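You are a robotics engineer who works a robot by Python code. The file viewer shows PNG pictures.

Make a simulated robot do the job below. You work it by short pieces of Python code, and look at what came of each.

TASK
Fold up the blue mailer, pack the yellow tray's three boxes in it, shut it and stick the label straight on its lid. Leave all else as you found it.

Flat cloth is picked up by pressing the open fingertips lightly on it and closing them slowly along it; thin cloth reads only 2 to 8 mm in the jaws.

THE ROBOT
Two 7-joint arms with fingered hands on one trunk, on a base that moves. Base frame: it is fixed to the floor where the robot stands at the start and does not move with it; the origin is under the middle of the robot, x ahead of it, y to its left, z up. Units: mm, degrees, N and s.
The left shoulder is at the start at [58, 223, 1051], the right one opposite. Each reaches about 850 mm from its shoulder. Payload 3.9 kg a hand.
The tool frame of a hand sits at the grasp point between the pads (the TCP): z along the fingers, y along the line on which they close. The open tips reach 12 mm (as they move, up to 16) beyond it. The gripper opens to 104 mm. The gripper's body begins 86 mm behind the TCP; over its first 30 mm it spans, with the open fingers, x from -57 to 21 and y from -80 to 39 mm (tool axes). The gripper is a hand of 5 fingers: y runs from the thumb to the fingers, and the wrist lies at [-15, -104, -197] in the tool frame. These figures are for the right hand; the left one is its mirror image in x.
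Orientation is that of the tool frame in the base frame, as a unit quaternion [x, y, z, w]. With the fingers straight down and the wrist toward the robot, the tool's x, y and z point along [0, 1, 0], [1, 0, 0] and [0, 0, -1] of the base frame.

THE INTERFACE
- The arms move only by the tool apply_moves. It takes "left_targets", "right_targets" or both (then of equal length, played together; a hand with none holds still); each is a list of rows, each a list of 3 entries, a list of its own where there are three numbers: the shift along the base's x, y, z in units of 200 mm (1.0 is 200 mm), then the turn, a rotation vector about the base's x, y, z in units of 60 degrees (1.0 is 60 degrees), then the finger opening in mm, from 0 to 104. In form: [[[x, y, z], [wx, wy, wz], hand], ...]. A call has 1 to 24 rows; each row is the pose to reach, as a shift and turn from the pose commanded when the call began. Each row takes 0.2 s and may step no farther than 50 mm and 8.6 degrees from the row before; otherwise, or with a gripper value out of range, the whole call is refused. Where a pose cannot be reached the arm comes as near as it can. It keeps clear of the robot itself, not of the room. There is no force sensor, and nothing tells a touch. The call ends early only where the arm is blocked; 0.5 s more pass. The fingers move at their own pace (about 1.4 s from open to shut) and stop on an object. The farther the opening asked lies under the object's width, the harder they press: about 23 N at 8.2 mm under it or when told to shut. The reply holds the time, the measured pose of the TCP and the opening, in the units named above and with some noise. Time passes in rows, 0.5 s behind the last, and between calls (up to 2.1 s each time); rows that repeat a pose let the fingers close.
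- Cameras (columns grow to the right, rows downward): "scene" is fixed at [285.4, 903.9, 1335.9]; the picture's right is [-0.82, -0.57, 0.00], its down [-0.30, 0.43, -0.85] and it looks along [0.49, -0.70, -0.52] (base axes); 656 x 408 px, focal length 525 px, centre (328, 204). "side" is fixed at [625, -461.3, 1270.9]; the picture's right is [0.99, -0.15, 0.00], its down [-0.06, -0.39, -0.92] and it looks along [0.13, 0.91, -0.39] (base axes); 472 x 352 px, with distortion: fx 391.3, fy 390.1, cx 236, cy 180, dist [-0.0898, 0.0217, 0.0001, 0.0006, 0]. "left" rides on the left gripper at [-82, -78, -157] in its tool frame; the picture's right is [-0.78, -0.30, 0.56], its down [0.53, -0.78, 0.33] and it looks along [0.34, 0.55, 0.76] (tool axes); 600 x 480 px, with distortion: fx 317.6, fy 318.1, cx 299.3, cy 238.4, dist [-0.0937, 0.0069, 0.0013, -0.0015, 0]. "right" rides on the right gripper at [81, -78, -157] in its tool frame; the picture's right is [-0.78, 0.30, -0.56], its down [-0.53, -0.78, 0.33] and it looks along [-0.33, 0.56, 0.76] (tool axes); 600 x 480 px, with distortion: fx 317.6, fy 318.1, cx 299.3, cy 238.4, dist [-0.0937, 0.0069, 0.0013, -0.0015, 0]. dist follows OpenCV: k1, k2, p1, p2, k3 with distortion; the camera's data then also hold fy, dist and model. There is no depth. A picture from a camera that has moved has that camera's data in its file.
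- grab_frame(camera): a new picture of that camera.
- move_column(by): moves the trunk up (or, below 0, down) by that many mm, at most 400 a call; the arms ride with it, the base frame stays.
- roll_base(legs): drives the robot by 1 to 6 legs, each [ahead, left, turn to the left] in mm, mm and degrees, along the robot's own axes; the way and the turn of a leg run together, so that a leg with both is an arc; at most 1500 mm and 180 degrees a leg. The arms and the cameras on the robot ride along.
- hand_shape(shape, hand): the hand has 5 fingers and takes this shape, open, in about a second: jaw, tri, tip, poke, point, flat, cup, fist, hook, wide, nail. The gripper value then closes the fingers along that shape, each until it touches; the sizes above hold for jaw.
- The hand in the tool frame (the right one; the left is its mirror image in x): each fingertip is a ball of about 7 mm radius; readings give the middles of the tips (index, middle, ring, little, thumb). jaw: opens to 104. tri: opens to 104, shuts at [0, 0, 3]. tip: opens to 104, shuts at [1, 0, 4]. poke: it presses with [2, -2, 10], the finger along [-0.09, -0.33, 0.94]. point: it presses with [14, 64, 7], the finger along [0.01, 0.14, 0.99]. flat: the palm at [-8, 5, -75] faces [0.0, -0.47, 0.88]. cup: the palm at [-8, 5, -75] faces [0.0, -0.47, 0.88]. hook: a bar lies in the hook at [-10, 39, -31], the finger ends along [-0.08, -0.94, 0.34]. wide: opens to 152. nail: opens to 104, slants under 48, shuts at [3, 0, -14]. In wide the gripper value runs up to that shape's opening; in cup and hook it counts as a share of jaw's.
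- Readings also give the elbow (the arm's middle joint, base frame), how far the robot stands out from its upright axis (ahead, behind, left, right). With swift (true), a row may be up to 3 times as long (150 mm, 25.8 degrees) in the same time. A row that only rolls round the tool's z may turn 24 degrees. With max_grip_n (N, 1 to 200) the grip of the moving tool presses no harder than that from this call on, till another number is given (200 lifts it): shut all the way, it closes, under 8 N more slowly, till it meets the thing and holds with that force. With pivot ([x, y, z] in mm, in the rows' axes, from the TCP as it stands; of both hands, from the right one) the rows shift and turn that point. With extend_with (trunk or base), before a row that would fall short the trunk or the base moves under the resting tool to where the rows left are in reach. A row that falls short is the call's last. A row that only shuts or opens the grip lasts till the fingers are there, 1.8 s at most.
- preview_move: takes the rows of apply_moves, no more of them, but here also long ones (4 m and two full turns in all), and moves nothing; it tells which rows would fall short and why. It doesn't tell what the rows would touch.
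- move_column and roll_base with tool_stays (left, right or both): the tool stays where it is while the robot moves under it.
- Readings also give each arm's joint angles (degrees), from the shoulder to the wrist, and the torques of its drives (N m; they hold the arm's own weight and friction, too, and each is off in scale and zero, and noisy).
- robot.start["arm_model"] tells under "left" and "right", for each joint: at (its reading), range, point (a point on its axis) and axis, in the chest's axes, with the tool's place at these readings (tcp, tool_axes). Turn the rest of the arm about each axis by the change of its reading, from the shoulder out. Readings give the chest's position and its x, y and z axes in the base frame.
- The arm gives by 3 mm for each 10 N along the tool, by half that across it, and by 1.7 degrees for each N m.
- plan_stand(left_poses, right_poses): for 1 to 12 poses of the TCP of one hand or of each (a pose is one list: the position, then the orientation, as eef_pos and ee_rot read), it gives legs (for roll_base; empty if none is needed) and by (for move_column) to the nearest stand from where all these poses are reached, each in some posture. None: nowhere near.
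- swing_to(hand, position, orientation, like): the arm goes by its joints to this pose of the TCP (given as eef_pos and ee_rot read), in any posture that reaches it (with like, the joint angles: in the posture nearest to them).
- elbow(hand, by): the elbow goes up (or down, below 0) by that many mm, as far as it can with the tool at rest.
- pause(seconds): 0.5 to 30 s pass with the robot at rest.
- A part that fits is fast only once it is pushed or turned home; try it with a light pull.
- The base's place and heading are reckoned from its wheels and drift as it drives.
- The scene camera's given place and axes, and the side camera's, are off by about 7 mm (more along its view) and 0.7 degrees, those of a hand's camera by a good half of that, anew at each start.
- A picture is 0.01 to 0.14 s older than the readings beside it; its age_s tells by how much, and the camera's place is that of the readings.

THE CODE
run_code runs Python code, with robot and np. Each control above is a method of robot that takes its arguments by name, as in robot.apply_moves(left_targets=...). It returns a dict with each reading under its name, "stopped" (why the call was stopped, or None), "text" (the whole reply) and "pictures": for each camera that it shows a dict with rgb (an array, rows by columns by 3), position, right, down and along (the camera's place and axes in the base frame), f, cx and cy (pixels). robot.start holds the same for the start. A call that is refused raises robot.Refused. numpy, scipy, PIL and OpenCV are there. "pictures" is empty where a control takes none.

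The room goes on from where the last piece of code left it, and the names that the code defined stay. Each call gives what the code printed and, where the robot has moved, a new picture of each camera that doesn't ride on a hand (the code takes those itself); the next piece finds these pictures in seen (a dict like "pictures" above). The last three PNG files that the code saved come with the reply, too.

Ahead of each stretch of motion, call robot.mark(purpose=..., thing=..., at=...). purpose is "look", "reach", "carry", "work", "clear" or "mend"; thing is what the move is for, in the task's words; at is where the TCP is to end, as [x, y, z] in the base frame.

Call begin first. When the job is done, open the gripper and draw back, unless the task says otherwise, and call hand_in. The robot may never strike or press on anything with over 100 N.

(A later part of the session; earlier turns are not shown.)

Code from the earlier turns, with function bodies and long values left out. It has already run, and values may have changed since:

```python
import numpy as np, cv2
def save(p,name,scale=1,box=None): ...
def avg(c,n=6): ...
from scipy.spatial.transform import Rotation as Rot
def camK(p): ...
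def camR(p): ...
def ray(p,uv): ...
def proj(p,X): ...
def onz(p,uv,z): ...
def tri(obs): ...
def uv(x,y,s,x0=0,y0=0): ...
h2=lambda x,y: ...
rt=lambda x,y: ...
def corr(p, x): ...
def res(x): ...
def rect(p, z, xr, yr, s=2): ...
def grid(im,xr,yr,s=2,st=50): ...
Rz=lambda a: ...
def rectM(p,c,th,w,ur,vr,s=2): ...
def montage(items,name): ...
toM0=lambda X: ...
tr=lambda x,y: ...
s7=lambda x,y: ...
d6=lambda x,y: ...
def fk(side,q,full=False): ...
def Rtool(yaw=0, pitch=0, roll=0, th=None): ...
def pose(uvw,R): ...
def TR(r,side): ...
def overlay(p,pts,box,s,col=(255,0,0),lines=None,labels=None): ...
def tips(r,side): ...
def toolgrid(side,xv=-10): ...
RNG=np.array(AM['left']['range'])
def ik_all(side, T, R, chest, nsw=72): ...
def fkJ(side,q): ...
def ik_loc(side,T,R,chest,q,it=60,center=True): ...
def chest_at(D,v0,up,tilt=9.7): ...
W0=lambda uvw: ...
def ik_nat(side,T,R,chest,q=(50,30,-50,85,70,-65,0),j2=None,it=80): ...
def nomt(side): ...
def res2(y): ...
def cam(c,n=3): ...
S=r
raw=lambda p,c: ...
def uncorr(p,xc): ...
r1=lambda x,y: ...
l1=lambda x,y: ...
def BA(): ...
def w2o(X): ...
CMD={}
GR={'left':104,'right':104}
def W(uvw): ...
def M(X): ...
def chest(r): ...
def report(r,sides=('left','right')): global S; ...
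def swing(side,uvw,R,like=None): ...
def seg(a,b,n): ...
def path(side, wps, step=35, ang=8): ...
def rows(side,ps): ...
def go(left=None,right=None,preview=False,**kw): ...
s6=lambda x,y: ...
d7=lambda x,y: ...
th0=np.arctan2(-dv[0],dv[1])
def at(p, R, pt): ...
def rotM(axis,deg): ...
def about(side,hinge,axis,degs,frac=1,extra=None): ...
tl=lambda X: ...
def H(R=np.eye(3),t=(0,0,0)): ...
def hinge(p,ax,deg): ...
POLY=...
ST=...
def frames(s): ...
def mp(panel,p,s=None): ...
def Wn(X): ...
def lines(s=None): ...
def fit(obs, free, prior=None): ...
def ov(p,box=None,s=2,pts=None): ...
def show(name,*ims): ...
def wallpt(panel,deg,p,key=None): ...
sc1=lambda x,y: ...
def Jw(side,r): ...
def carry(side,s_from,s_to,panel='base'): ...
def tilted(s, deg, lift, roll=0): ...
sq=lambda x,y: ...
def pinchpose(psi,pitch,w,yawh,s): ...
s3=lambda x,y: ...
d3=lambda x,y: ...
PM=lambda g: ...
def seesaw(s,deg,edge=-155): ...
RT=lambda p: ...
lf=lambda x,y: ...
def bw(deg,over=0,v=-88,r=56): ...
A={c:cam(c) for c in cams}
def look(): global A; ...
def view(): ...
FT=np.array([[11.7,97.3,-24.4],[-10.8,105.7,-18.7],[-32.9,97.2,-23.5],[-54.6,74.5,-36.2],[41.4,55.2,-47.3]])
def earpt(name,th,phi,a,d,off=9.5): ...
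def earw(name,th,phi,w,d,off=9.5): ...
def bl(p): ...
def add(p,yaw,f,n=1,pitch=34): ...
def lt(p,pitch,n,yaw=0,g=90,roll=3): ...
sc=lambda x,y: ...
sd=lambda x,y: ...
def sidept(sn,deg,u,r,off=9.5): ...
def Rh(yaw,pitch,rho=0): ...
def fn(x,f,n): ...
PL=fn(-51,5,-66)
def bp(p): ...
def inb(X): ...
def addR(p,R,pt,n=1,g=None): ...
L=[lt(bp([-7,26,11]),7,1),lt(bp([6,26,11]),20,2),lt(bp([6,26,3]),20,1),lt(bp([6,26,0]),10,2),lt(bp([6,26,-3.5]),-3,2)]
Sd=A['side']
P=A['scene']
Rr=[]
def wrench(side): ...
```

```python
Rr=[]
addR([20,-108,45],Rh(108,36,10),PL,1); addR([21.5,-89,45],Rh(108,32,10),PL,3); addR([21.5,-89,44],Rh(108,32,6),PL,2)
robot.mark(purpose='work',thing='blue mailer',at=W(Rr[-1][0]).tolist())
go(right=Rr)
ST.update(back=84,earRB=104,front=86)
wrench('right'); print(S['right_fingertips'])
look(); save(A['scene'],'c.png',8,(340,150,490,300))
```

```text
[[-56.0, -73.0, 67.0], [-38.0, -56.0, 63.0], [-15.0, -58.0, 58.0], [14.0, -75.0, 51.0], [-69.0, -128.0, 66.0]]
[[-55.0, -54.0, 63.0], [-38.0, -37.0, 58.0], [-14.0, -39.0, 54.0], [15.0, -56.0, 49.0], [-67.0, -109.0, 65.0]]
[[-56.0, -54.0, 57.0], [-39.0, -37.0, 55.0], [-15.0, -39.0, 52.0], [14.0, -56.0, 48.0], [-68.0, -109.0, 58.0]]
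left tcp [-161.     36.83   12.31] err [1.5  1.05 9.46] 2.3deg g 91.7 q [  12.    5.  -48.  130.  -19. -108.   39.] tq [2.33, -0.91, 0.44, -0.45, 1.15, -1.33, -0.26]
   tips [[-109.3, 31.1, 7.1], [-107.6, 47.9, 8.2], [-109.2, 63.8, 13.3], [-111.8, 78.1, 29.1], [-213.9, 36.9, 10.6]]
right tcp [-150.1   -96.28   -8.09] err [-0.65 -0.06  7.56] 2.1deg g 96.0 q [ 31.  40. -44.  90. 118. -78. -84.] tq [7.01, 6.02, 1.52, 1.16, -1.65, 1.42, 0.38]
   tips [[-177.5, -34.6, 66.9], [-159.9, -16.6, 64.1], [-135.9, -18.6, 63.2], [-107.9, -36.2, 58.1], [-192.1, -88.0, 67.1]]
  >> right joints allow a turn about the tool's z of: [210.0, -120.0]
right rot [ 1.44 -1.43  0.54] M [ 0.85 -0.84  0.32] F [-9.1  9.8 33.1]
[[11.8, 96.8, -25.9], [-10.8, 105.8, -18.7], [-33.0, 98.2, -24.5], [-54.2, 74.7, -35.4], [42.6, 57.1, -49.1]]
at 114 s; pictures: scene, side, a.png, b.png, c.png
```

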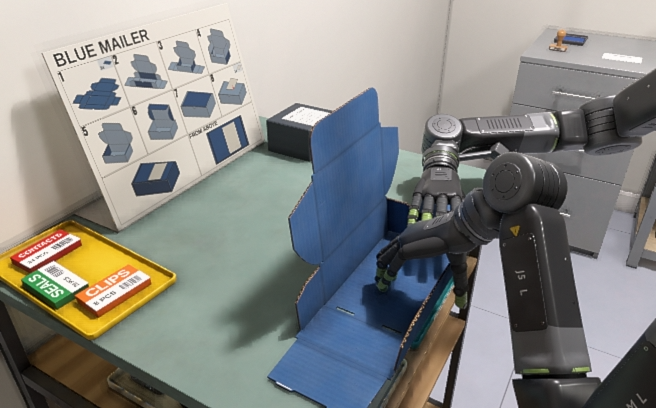

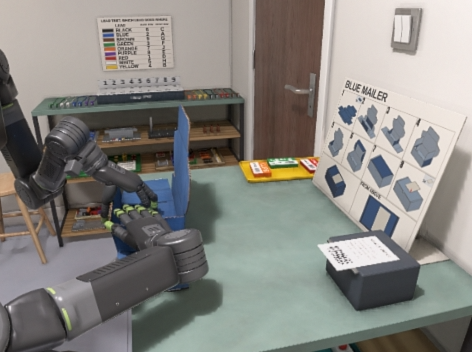

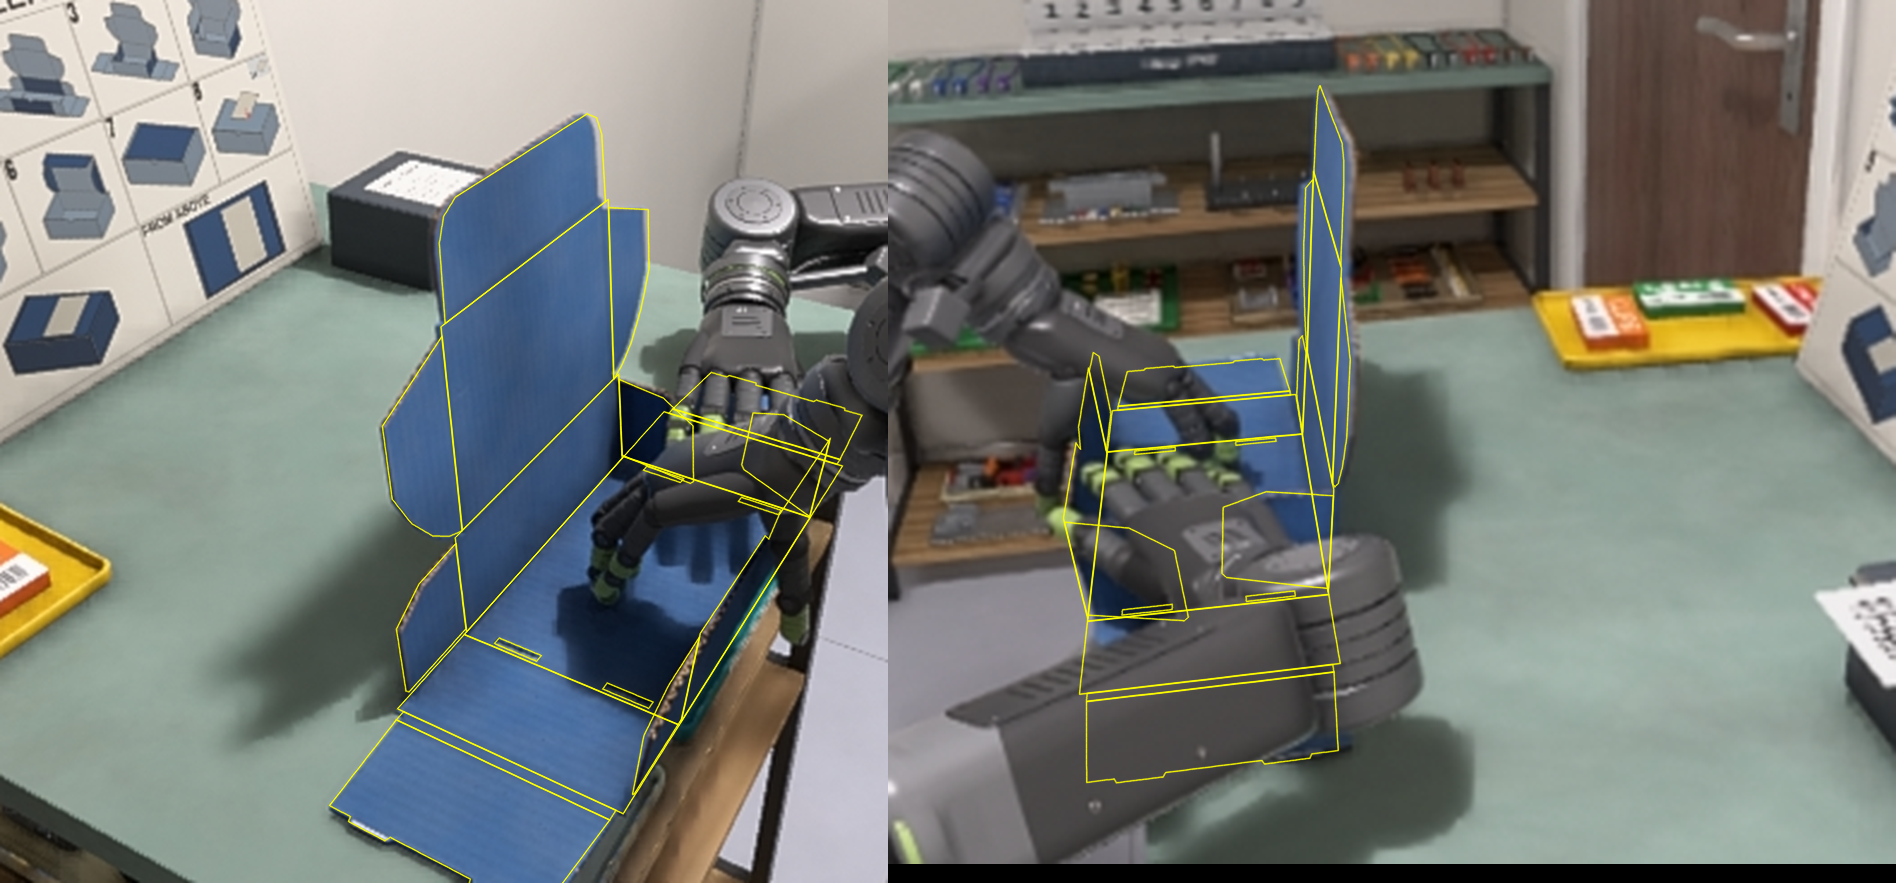

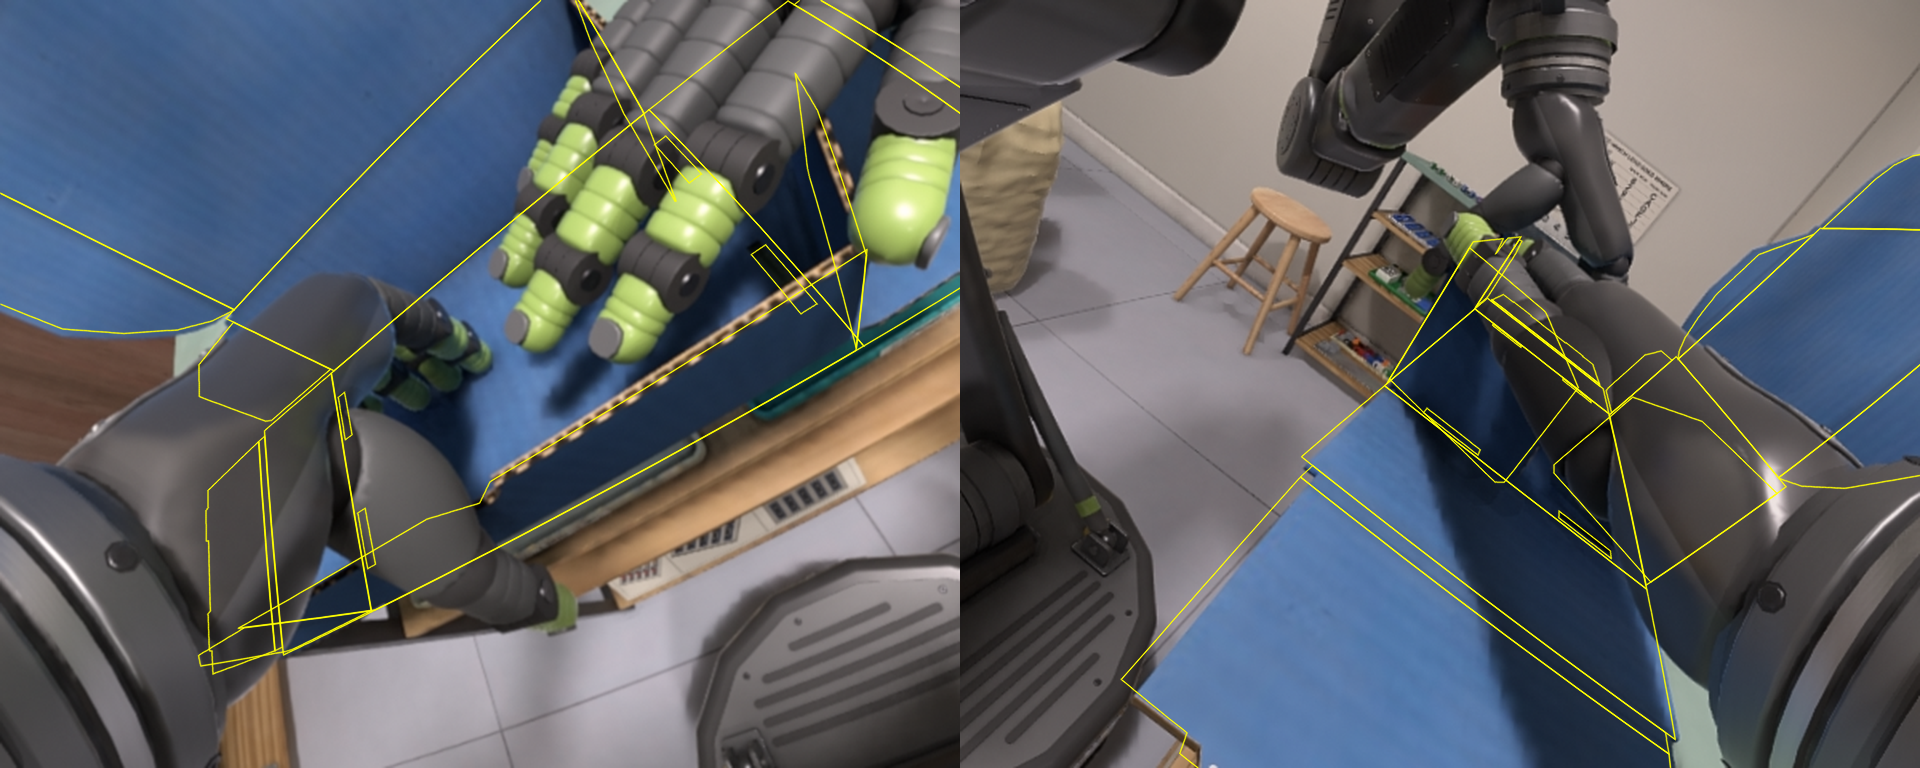

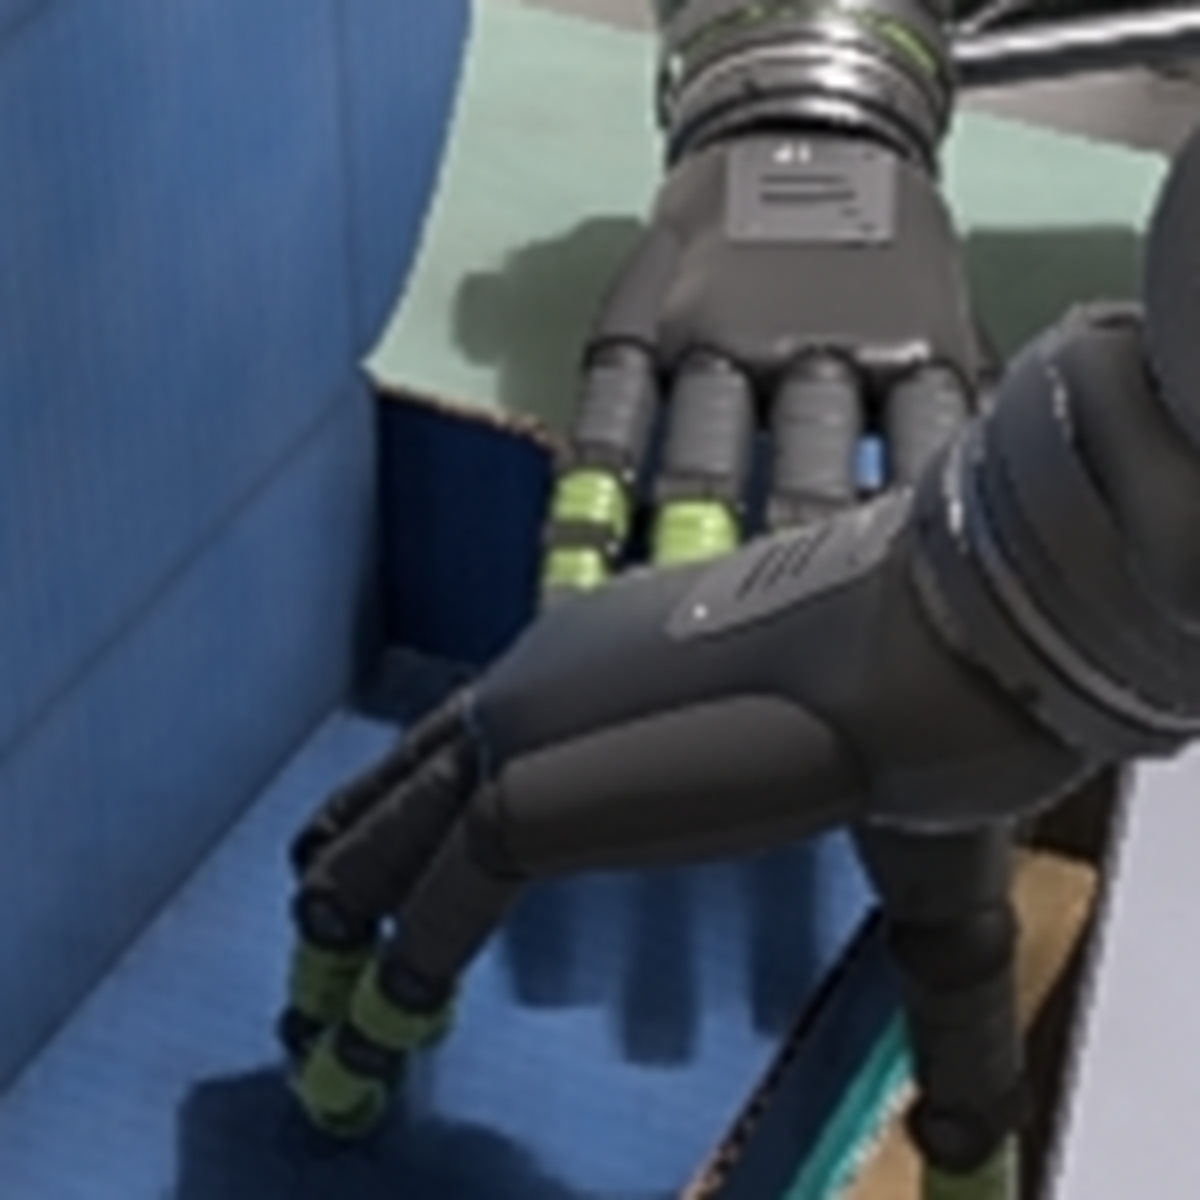

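```python
from matplotlib.path import Path as MPath
MCP=np.array([[8,27,-77],[-11,27,-77],[-29,24,-78],[-46,17,-80.]]); LEN=[(47,41),(52,46),(49,43),(38,35)]
JO=np.array([[6,59,3],[-11,59,4],[-28,60,0],[-43,57,-19],[0,-60,2.]]); JS=np.array([[6,7,4],[-11,7,4],[-27,8,0],[-42,10,-12],[0,-8,3.]])
def jt(g,side='right'):
    t=JS+(JO-JS)*g/104; return t*[-1,1,1] if side=='left' else t
def hand(side,shape,g):
    caps=[]; t=jt(g) if shape=='jaw' else FT
    for i in range(4):
        a,b=MCP[i],t[i]; d=np.linalg.norm(b-a); l1,l2=LEN[i]; e=(b-a)/d; n=np.array([0,e[2],-e[1]]); x=min(l1,(d*d+l1*l1-l2*l2)/(2*d)); p=a+e*x+n*np.sqrt(max(l1*l1-x*x,0))*(shape=='jaw')
        nm='imrl'[i]; caps+=[(nm+'1',a,p,9.5,9),(nm+'2',p,b,8.5,7),('palm',a-[0,6,4],np.array([-15+(a[0]+19)*.45,-48,-130]),14,20)]
    b0=np.array([-3,-38,-92.]) if shape=='jaw' else np.array([6,-18,-100.]); m=np.array([0,-27-.26*g,-48]) if shape=='jaw' else (b0+t[4])/2+[4,0,0]
    caps+=[('t1',b0,m,17,12),('t2',m,t[4],10.5,7.5),('wrist',np.array([-15,-62,-145.]),np.array([-15,-104,-197.]),34,52),('cam',np.array([0,-78,-160.]),np.array([70,-82,-165.]),9,9),('cam',np.array([84,-84,-166.]),np.array([85,-85,-167.]),22,22)]
    P_=[];r_=[];n_=[]
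    for nm,a,b,r0,r1 in caps:
        k=max(2,int(np.linalg.norm(b-a)/5)); P_.append(np.linspace(a,b,k)); r_.append(np.linspace(r0,r1,k)); n_+=[nm]*k
    P_=np.vstack(P_); return (P_*[-1,1,1] if side=='left' else P_),np.concatenate(r_),np.array(n_)
def hpts(side,shape,T,R,g):
    P_,r_,n_=hand(side,shape,g); return P_@(Rz(th0).T@R).T+T,r_,n_
def pdist(X,k,F):
    B=np.linalg.inv(F[k]); Y=X@B[:3,:3].T+B[:3,3]; Pl=np.array(POLY[k],float); a=Pl; b=np.roll(Pl,-1,0); e=b-a
    t=np.clip(((Y[:,None,:2]-a)*e).sum(2)/(e*e).sum(1),0,1); d=np.linalg.norm(Y[:,None,:2]-a-t[...,None]*e,axis=2).min(1)
    d[MPath(Pl).contains_points(Y[:,:2])]=0; return np.hypot(d,Y[:,2]+1)-1
def clear(side,shape,wps,states=None,thr=6,other=None):
    ps=path(side,wps); cnt=[len(path(side,wps[:i+1])) for i in range(len(wps))]; prev=(CMD[side][0],CMD[side][1],GR[side])
    for i,p in enumerate(ps):
        wi=int(np.searchsorted(cnt,i+1)); s=dict(ST,**(states[wi] if states else {})); F=frames(s); best={}
        for T,R,g in seg(prev,p,3)[(2 if states and states[wi].get('end') else 0):]:
            X,r_,n_=hpts(side,shape,M(T),R,g)
            ds={k:pdist(X,k,F)-r_ for k in POLY if not k.startswith('slot')}
            ds['table']=np.linalg.norm(np.maximum(0,np.c_[-155-X[:,0],np.maximum(X[:,1]-335,-385-X[:,1]),X[:,2]+2]),axis=1)-r_
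            if other is not None: ds['hand']=(np.linalg.norm(X[:,None]-other[0],axis=2)-other[1]).min(1)-r_
            for k,d in ds.items():
                j=d.argmin()
                if d[j]<best.get(k,(thr,))[0]: best[k]=(round(float(d[j]),1),str(n_[j]))
        prev=p; print(i,'wp',wi,best)
def now(side,shape):
    T,R=TR(S,side); return hpts(side,shape,M(T),R,GR[side])
ST.update(back=83.5,front=86.5)
L=[];SS=[]
def addL(p,R,f,g,n=1,st={},blank=True,shape='jaw'):
    pt=jt(g,'left')[f] if shape=='jaw' else FT[f]*[-1,1,1]
    L.append((at(bp(p) if blank else p,R,pt),R,g,n)); SS.append(st)
addL([-98,25,30],Rh(0,0),4,90,1); addL([-92,135,36],Rh(-20,0),4,55,3); addL([-84,151,36],Rh(-27,0),4,46,1)
for ph,yaw,ov_ in[(15,-35,0),(47,-43,1),(80,-51,1),(108,-59,2),(130,-66,2),(148,-70,3)]:
    addL(earw('earLF',86.5,ph,35,45,9.5-ov_),Rh(yaw,0),4,40,1,dict(earLF=ph,end=1),blank=False)
e1=dict(earLF=73)
addL([-25,135,55],Rh(-76,8),4,40,2,dict(earLF=80,end=1)); addL([-15,205,88],Rh(-82,24),4,20,2,e1); addL([45,198,66],Rh(-86,41),0,8,2,e1); addL([92,184,38],Rh(-86,50),0,8,2,e1); addL([89,153,36],Rh(-86,50),0,8,1,e1)
nb=len(L)
for ph,d,f,yaw,ov_ in[(8,47,0,-86,0),(38,49,0,-86,0),(66,54,0,-84,1),(95,42,1,-78,1),(122,44,2,-71,1),(146,44,2,-64,2)]:
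    addL(earw('earLB',83.5,ph,35,d,8.5-ov_),Rh(yaw,50),f,8,1,dict(earLF=73,earLB=ph,end=1),blank=False)
clear('left','jaw',L,SS,other=now('right','flat'))
go(left=L,preview=True)
```

```text
Traceback (most recent call last):
  File "code85", line 1, in <module>
    from matplotlib.path import Path as MPath
ModuleNotFoundError: No module named 'matplotlib'
at 114 s; pictures: none, as the robot has not moved
```

```python
MCP=np.array([[8,27,-77],[-11,27,-77],[-29,24,-78],[-46,17,-80.]]); LEN=[(47,41),(52,46),(49,43),(38,35)]
JO=np.array([[6,59,3],[-11,59,4],[-28,60,0],[-43,57,-19],[0,-60,2.]]); JS=np.array([[6,7,4],[-11,7,4],[-27,8,0],[-42,10,-12],[0,-8,3.]])
def jt(g,side='right'):
    t=JS+(JO-JS)*g/104; return t*[-1,1,1] if side=='left' else t
def hand(side,shape,g):
    caps=[]; t=jt(g) if shape=='jaw' else FT
    for i in range(4):
        a,b=MCP[i],t[i]; d=np.linalg.norm(b-a); l1,l2=LEN[i]; e=(b-a)/d; n=np.array([0,e[2],-e[1]]); x=min(l1,(d*d+l1*l1-l2*l2)/(2*d)); p=a+e*x+n*np.sqrt(max(l1*l1-x*x,0))*(shape=='jaw')
        nm='imrl'[i]; caps+=[(nm+'1',a,p,9.5,9),(nm+'2',p,b,8.5,7),('palm',a-[0,6,4],np.array([-15+(a[0]+19)*.45,-48,-130]),14,20)]
    b0=np.array([-3,-38,-92.]) if shape=='jaw' else np.array([6,-18,-100.]); m=np.array([0,-27-.26*g,-48]) if shape=='jaw' else (b0+t[4])/2+[4,0,0]
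    caps+=[('t1',b0,m,17,12),('t2',m,t[4],10.5,7.5),('wrist',np.array([-15,-62,-145.]),np.array([-15,-104,-197.]),34,52),('cam',np.array([0,-78,-160.]),np.array([70,-82,-165.]),9,9),('cam',np.array([84,-84,-166.]),np.array([85,-85,-167.]),22,22)]
    P_=[];r_=[];n_=[]
    for nm,a,b,r0,r1 in caps:
        k=max(2,int(np.linalg.norm(b-a)/5)); P_.append(np.linspace(a,b,k)); r_.append(np.linspace(r0,r1,k)); n_+=[nm]*k
    P_=np.vstack(P_); return (P_*[-1,1,1] if side=='left' else P_),np.concatenate(r_),np.array(n_)
def hpts(side,shape,T,R,g):
    P_,r_,n_=hand(side,shape,g); return P_@(Rz(th0).T@R).T+T,r_,n_
def pdist(X,k,F):
    B=np.linalg.inv(F[k]); Y=X@B[:3,:3].T+B[:3,3]; a=np.array(POLY[k],float); b=np.roll(a,-1,0); e=b-a; Q=Y[:,None,:2]-a
    t=np.clip((Q*e).sum(2)/(e*e).sum(1),0,1); d=np.linalg.norm(Q-t[...,None]*e,axis=2).min(1)
    cr=((a[:,1]>Y[:,1:2])!=(b[:,1]>Y[:,1:2]))&(Q[...,0]<e[:,0]*Q[...,1]/np.where(e[:,1]==0,1e-9,e[:,1]))
    d[cr.sum(1)%2==1]=0; return np.hypot(d,Y[:,2]+1)-1
def clear(side,shape,wps,states=None,thr=6,other=None):
    ps=path(side,wps); cnt=[len(path(side,wps[:i+1])) for i in range(len(wps))]; prev=(CMD[side][0],CMD[side][1],GR[side])
    for i,p in enumerate(ps):
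        wi=int(np.searchsorted(cnt,i+1)); s=dict(ST,**(states[wi] if states else {})); F=frames(s); best={}
        for T,R,g in seg(prev,p,3)[(2 if states and states[wi].get('end') else 0):]:
            X,r_,n_=hpts(side,shape,M(T),R,g)
            ds={k:pdist(X,k,F)-r_ for k in POLY if not k.startswith('slot')}
            ds['table']=np.linalg.norm(np.maximum(0,np.c_[-155-X[:,0],np.maximum(X[:,1]-335,-385-X[:,1]),X[:,2]+2]),axis=1)-r_
            if other is not None: ds['hand']=(np.linalg.norm(X[:,None]-other[0],axis=2)-other[1]).min(1)-r_
            for k,d in ds.items():
                j=d.argmin()
                if d[j]<best.get(k,(thr,))[0]: best[k]=(round(float(d[j]),1),str(n_[j]))
        prev=p; print(i,'wp',wi,best)
def now(side,shape):
    T,R=TR(S,side); return hpts(side,shape,M(T),R,GR[side])
ST.update(back=83.5,front=86.5)
L=[];SS=[]
def addL(p,R,f,g,n=1,st={},blank=True,shape='jaw'):
    pt=jt(g,'left')[f] if shape=='jaw' else FT[f]*[-1,1,1]
    L.append((at(bp(p) if blank else p,R,pt),R,g,n)); SS.append(st)
addL([-98,25,30],Rh(0,0),4,90,1); addL([-92,135,36],Rh(-20,0),4,55,3); addL([-84,151,36],Rh(-27,0),4,46,1)
for ph,yaw,ov_ in[(15,-35,0),(47,-43,1),(80,-51,1),(108,-59,2),(130,-66,2),(148,-70,3)]:
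    addL(earw('earLF',86.5,ph,35,45,9.5-ov_),Rh(yaw,0),4,40,1,dict(earLF=ph,end=1),blank=False)
e1=dict(earLF=73)
addL([-25,135,55],Rh(-76,8),4,40,2,dict(earLF=80,end=1)); addL([-15,205,88],Rh(-82,24),4,20,2,e1); addL([45,198,66],Rh(-86,41),0,8,2,e1); addL([92,184,38],Rh(-86,50),0,8,2,e1); addL([89,153,36],Rh(-86,50),0,8,1,e1)
nb=len(L)
for ph,d,f,yaw,ov_ in[(8,47,0,-86,0),(38,49,0,-86,0),(66,54,0,-84,1),(95,42,1,-78,1),(122,44,2,-71,1),(146,44,2,-64,2)]:
    addL(earw('earLB',83.5,ph,35,d,8.5-ov_),Rh(yaw,50),f,8,1,dict(earLF=73,earLB=ph,end=1),blank=False)
clear('left','jaw',L,SS,other=now('right','flat'))
go(left=L,preview=True)
```

```text
0 wp 0 {'base': (0.2, 'm2'), 'front': (4.8, 't1'), 'table': (2.2, 'm2')}
1 wp 1 {}
2 wp 1 {}
3 wp 1 {}
4 wp 2 {'earLF': (4.3, 't2')}
5 wp 3 {'earLF': (-0.0, 't2')}
6 wp 4 {'earLF': (-1.0, 't2')}
7 wp 5 {'earLF': (-1.0, 't2')}
8 wp 6 {'earLF': (-2.0, 't2')}
9 wp 7 {'earLF': (-2.0, 't2')}
10 wp 8 {'earLF': (-3.0, 't2')}
11 wp 9 {'earLF': (-4.5, 't2')}
12 wp 9 {}
13 wp 10 {}
14 wp 10 {}
15 wp 10 {}
16 wp 11 {}
17 wp 11 {}
18 wp 11 {}
19 wp 12 {}
20 wp 12 {}
21 wp 13 {'earLB': (4.4, 'i2')}
22 wp 14 {'earLB': (-3.2, 'i2')}
23 wp 15 {'earLB': (-0.5, 'i2')}
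24 wp 16 {'earLB': (-1.5, 'i2')}
25 wp 17 {'earLB': (-3.9, 'i2')}
26 wp 18 {'earLF': (-8.8, 't2'), 'earLB': (-1.5, 'r2')}
27 wp 19 {'earLF': (-11.4, 't1'), 'earLB': (-2.5, 'r2')}
28 rows: left hand would fall short: row 4 (row 4: joint 4 at its end (1 is at the shoulder); short by 36.0 mm and 10.0 degrees; another posture of the arm reaches the last pose; with extend_with the robot looks for a place from which the rows are in reach)
left fingertips at the last pose, as now bent (base frame): [[572.0, 367.0, 886.0], [587.0, 375.0, 886.0], [599.0, 386.0, 888.0], [604.0, 406.0, 896.0], [542.0, 429.0, 806.0]]
at 114 s; pictures: scene, side
```

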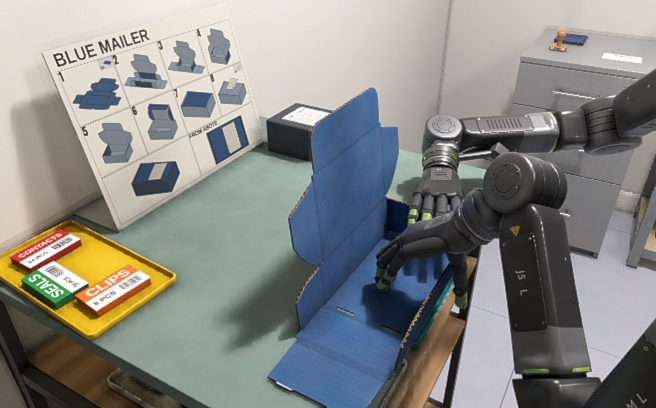

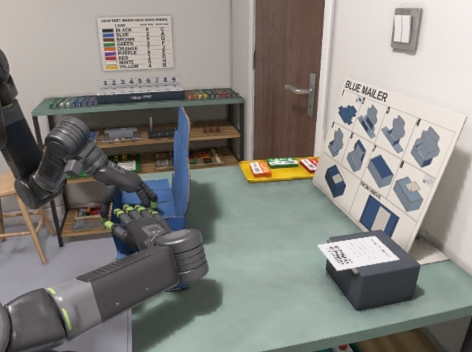

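```python
def joints(side,wps):
    q=np.array(S[side+'_joint angles'],float)
    for i,(T,R,g) in enumerate(path(side,wps)):
        q,e,el=ik_loc(side,T,R,chest(S),q); print(i,q.round().astype(int).tolist(),round(e,1),M(el).round())
print(RNG.tolist())
L=[];SS=[]
addL([-96,25,32],Rh(-7,-3),4,88,1); addL([-90,85,40],Rh(-30,-9),4,66,3); addL([-86,135,40],Rh(-46,-9),4,52,2); addL([-83,151,38],Rh(-52,-7),4,46,1)
for ph,yaw,p,ov_ in[(15,-58,-4,0),(47,-63,-2,1),(80,-67,0,1),(108,-70,0,2),(130,-72,0,2),(148,-74,0,3)]:
    addL(earw('earLF',86.5,ph,35,45,9.5-ov_),Rh(yaw,p),4,40,1,dict(earLF=ph,end=1),blank=False)
na=len(L)
addL([-22,135,57],Rh(-78,8),4,40,2,dict(earLF=80,end=1)); addL([-10,200,86],Rh(-82,23),4,20,2,e1); addL([45,196,66],Rh(-86,39),0,8,2,e1); addL([92,182,38],Rh(-86,50),0,8,2,e1); addL([89,153,36],Rh(-86,50),0,8,1,e1)
nb=len(L)
for ph,d,f,yaw,ov_ in[(8,47,0,-86,-1),(38,49,0,-86,0),(66,54,0,-84,1),(95,42,1,-78,0),(122,44,2,-71,1),(146,44,2,-64,2)]:
    addL(earw('earLB',83.5,ph,35,d,8.5-ov_),Rh(yaw,50),f,8,1,dict(earLF=73,earLB=ph,end=1),blank=False)
clear('left','jaw',L,SS,other=now('right','flat')); joints('left',L)
go(left=L,preview=True)
```

```text
[[-66.0, 170.0], [-23.0, 147.0], [-147.0, 147.0], [2.0, 144.0], [-164.0, 164.0], [-115.0, 115.0], [-172.0, 172.0]]
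0 wp 0 {'base': (-1.0, 'm2'), 'front': (3.7, 't1'), 'table': (1.0, 'm2')}
1 wp 1 {}
2 wp 1 {}
3 wp 1 {'front': (4.6, 't2')}
4 wp 2 {'front': (4.0, 't2'), 'earLF': (4.2, 't2')}
5 wp 2 {'earLF': (3.0, 't2')}
6 wp 3 {'earLF': (1.5, 't2')}
7 wp 4 {'earLF': (-0.7, 't2')}
8 wp 5 {'earLF': (-1.0, 't2')}
9 wp 6 {'earLF': (-1.0, 't2')}
10 wp 7 {'earLF': (-2.0, 't2')}
11 wp 8 {'earLF': (-2.0, 't2')}
12 wp 9 {'earLF': (-3.0, 't2')}
13 wp 10 {'earLF': (-3.8, 't2')}
14 wp 10 {}
15 wp 11 {}
16 wp 11 {}
17 wp 12 {}
18 wp 12 {}
19 wp 13 {}
20 wp 13 {}
21 wp 14 {'earLB': (4.4, 'i2')}
22 wp 15 {'earLB': (-2.2, 'i2')}
23 wp 16 {'earLB': (-0.5, 'i2')}
24 wp 17 {'earLB': (-1.5, 'i2')}
25 wp 18 {'earLB': (-2.9, 'i2')}
26 wp 19 {'earLF': (-8.8, 't2'), 'earLB': (-1.5, 'r2')}
27 wp 20 {'earLF': (-11.4, 't1'), 'earLB': (-2.5, 'r2')}
0 [8, 1, -38, 133, -13, -108, 24] 0.0 [-416.  214.   24.]
1 [32, 26, -56, 135, 18, -105, 53] 0.0 [-306.  352.   94.]
2 [64, 40, -86, 136, 36, -85, 71] 0.0 [-235.  418.  225.]
3 [66, 45, -86, 136, 42, -79, 61] 0.0 [-246.  439.  241.]
4 [62, 51, -81, 136, 46, -73, 48] 0.0 [-275.  465.  240.]
5 [58, 57, -76, 136, 52, -68, 33] 0.0 [-303.  486.  244.]
6 [53, 62, -71, 136, 56, -63, 21] 0.0 [-330.  502.  246.]
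7 [50, 63, -67, 133, 61, -59, 10] 0.0 [-338.  504.  242.]
8 [50, 59, -65, 128, 66, -57, 1] 0.0 [-326.  495.  232.]
9 [50, 55, -64, 124, 69, -57, -5] 0.0 [-310.  480.  221.]
10 [52, 51, -66, 123, 68, -59, -5] 0.0 [-292.  464.  212.]
11 [53, 48, -67, 123, 67, -60, -4] 0.0 [-283.  454.  208.]
12 [53, 47, -68, 125, 66, -60, -3] 0.0 [-277.  449.  206.]
13 [51, 54, -63, 124, 77, -56, -16] 0.0 [-306.  477.  219.]
14 [46, 59, -56, 122, 88, -54, -29] 0.0 [-333.  496.  227.]
15 [31, 63, -37, 118, 103, -57, -48] 0.0 [-375.  508.  216.]
16 [16, 55, -12, 111, 110, -71, -59] 0.0 [-404.  490.  170.]
17 [17, 47, -9, 98, 113, -79, -70] 0.0 [-389.  458.  134.]
18 [22, 40, -9, 83, 117, -86, -80] 0.0 [-363.  432.  119.]
19 [26, 35, -9, 73, 117, -89, -86] 0.0 [-341.  407.  109.]
20 [31, 29, -9, 60, 117, -93, -92] 0.0 [-314.  381.  106.]
21 [28, 27, -9, 65, 116, -90, -90] 0.0 [-320.  370.   95.]
22 [25, 28, -8, 69, 116, -89, -89] 0.0 [-335.  374.   89.]
23 [19, 29, -6, 76, 117, -88, -87] 0.0 [-363.  380.   80.]
24 [13, 28, -3, 85, 115, -84, -85] 0.0 [-394.  377.   68.]
25 [5, 25, 0, 95, 110, -76, -81] 0.0 [-431.  360.   52.]
26 [-2, 21, 0, 105, 104, -66, -78] 0.0 [-470.  340.   42.]
27 [-4, 19, -3, 108, 98, -57, -76] 0.0 [-482.  328.   38.]
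28 rows: every row is in reach
left fingertips at the last pose, as now bent (base frame): [[572.0, 367.0, 886.0], [587.0, 375.0, 886.0], [599.0, 386.0, 888.0], [604.0, 406.0, 896.0], [542.0, 429.0, 806.0]]
at 114 s; pictures: scene, side
```

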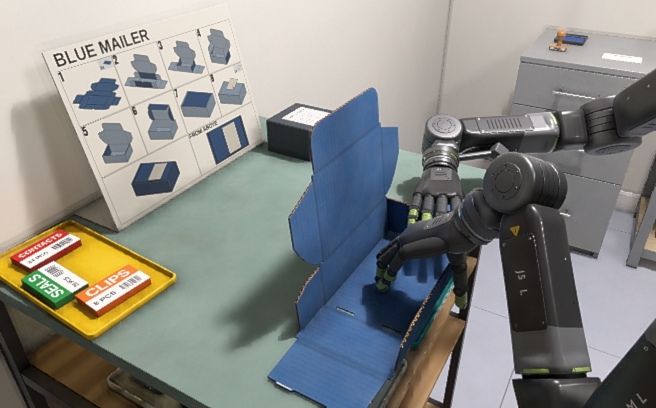

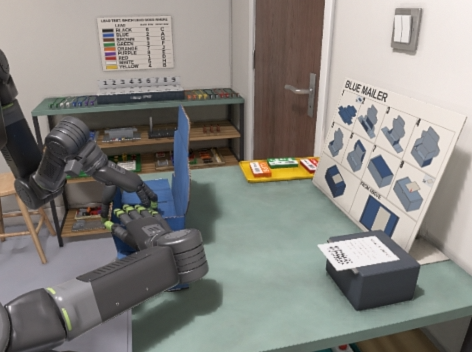

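```python
robot.mark(purpose='work',thing='blue mailer',at=W(L[na-1][0]).tolist())
go(left=L[:na])
ST.update(earLF=145)
wrench('right')
look()
```

```text
left tcp [-149.45   65.15   37.01] err [-0.97  0.14 -0.61] 0.3deg g 39.7 q [ 23.  24. -29. 126.  54. -92. -20.] tq [10.46, 0.73, 2.53, 4.71, 0.53, 0.63, -0.12]
   tips [[-147.8, 37.1, 32.5], [-131.1, 42.1, 32.8], [-115.8, 46.2, 35.7], [-101.1, 48.8, 48.5], [-157.4, 92.2, 34.1]]
right tcp [-149.35  -95.75  -14.99] err [0.1  0.48 0.66] 0.7deg g 96.0 q [ 31.  40. -45.  90. 117. -77. -83.] tq [10.58, 5.14, 4.3, 4.59, 0.74, 0.42, 0.18]
   tips [[-175.9, -32.7, 61.3], [-157.7, -14.7, 55.8], [-133.6, -16.7, 54.6], [-105.8, -34.3, 50.6], [-188.8, -85.5, 58.7]]
  >> left joints allow a turn about the tool's z of: [190.0, -100.0]
right rot [ 0.34 -0.51  0.27] M [ 0.2  -0.3   0.16] F [0.4 3.7 3.4]
at 118 s; pictures: scene, side, a.png, b.png
```

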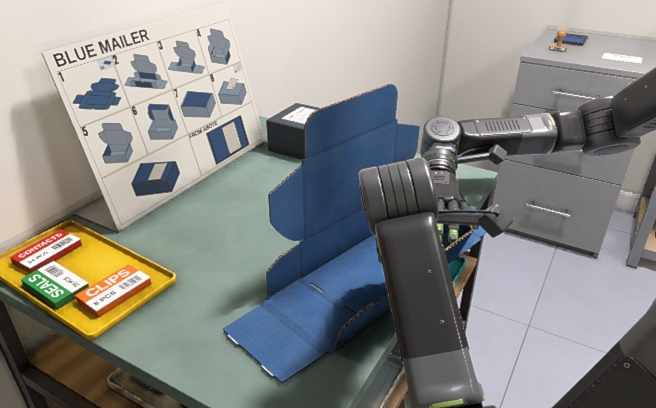

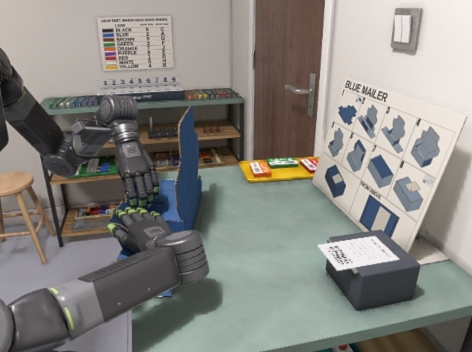

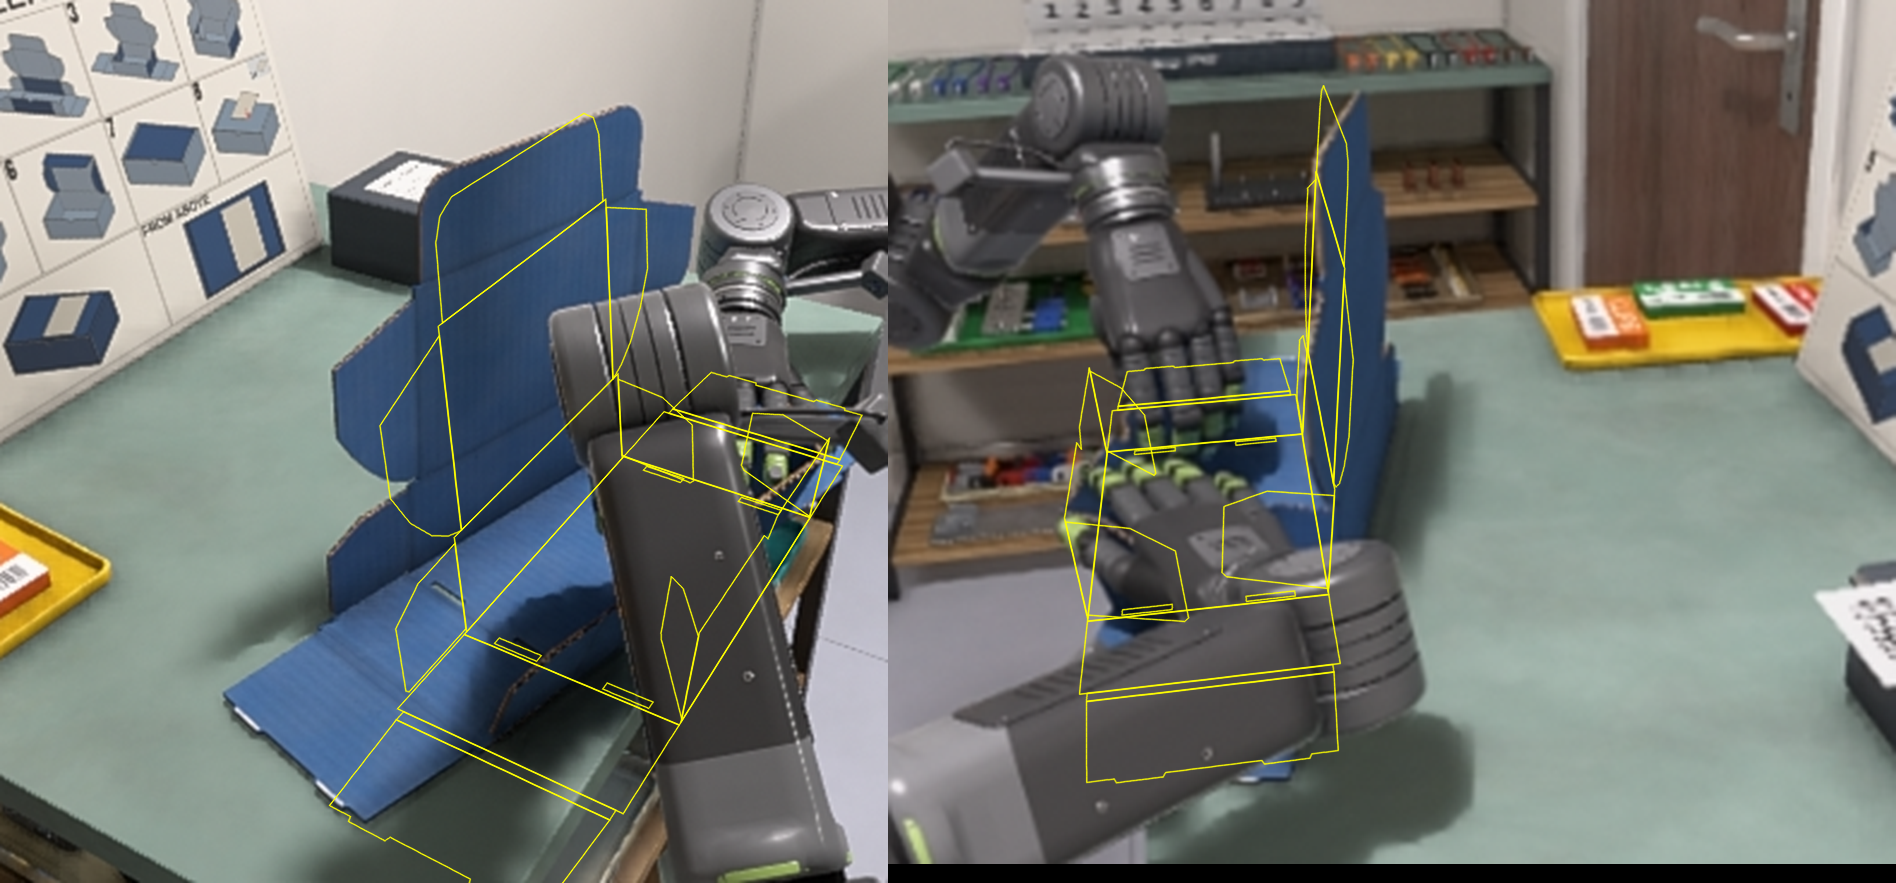

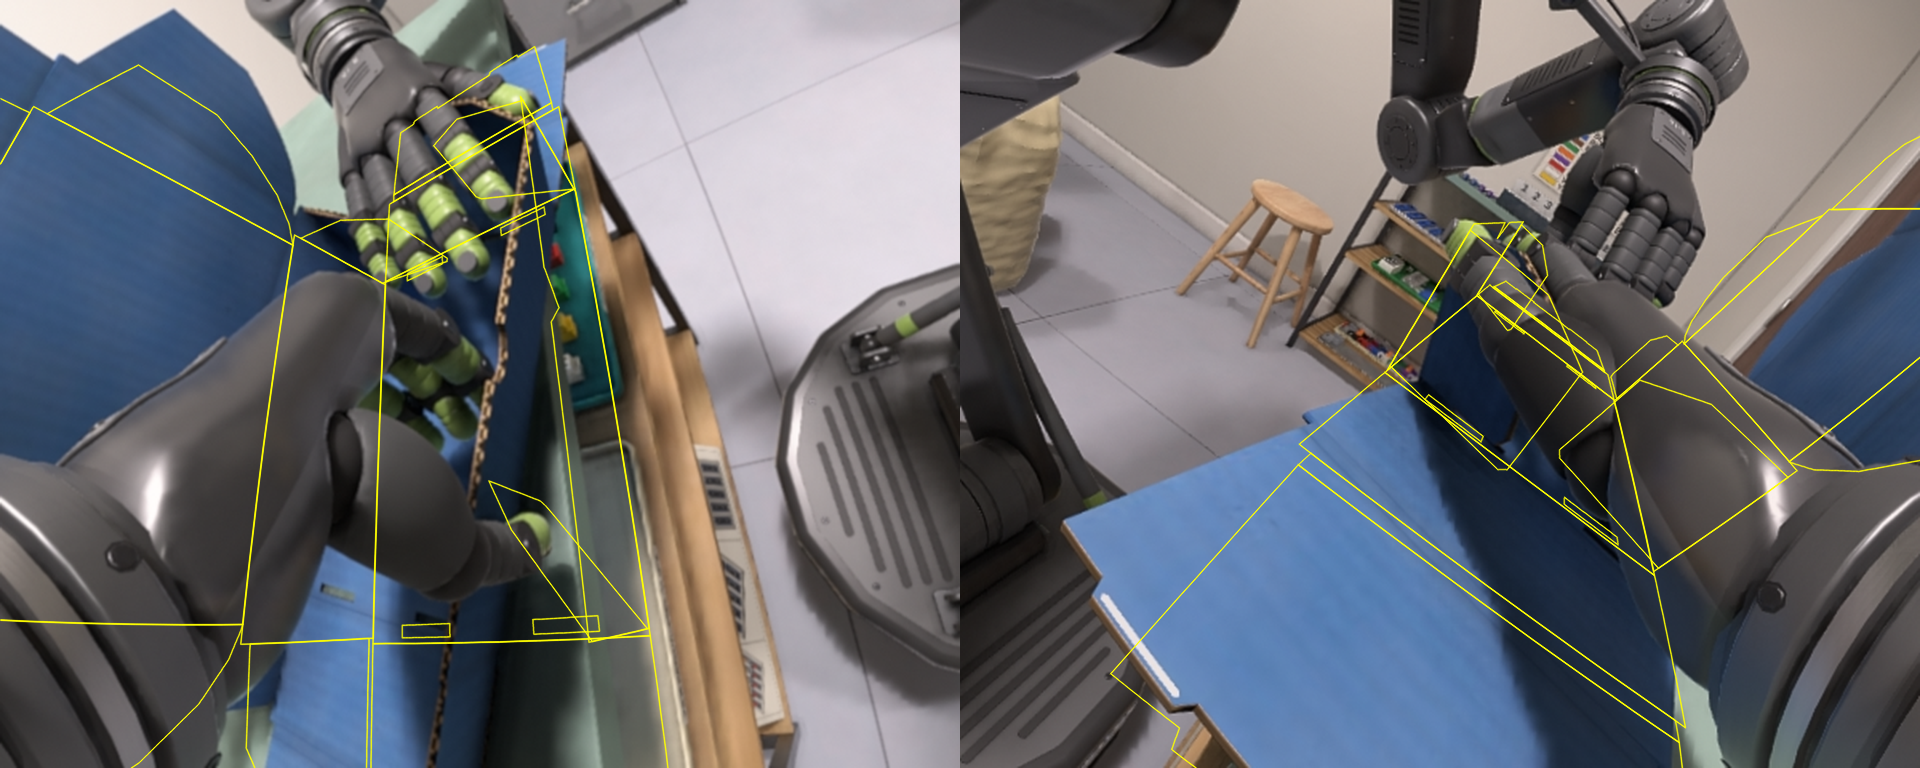

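```python
save(A['scene'],'a.png',4,(210,70,510,400)); save(A['left'],'b.png',2.5); save(A['right'],'c.png',2.5)
```

```text
at 118 s; pictures: a.png, b.png, c.png
```

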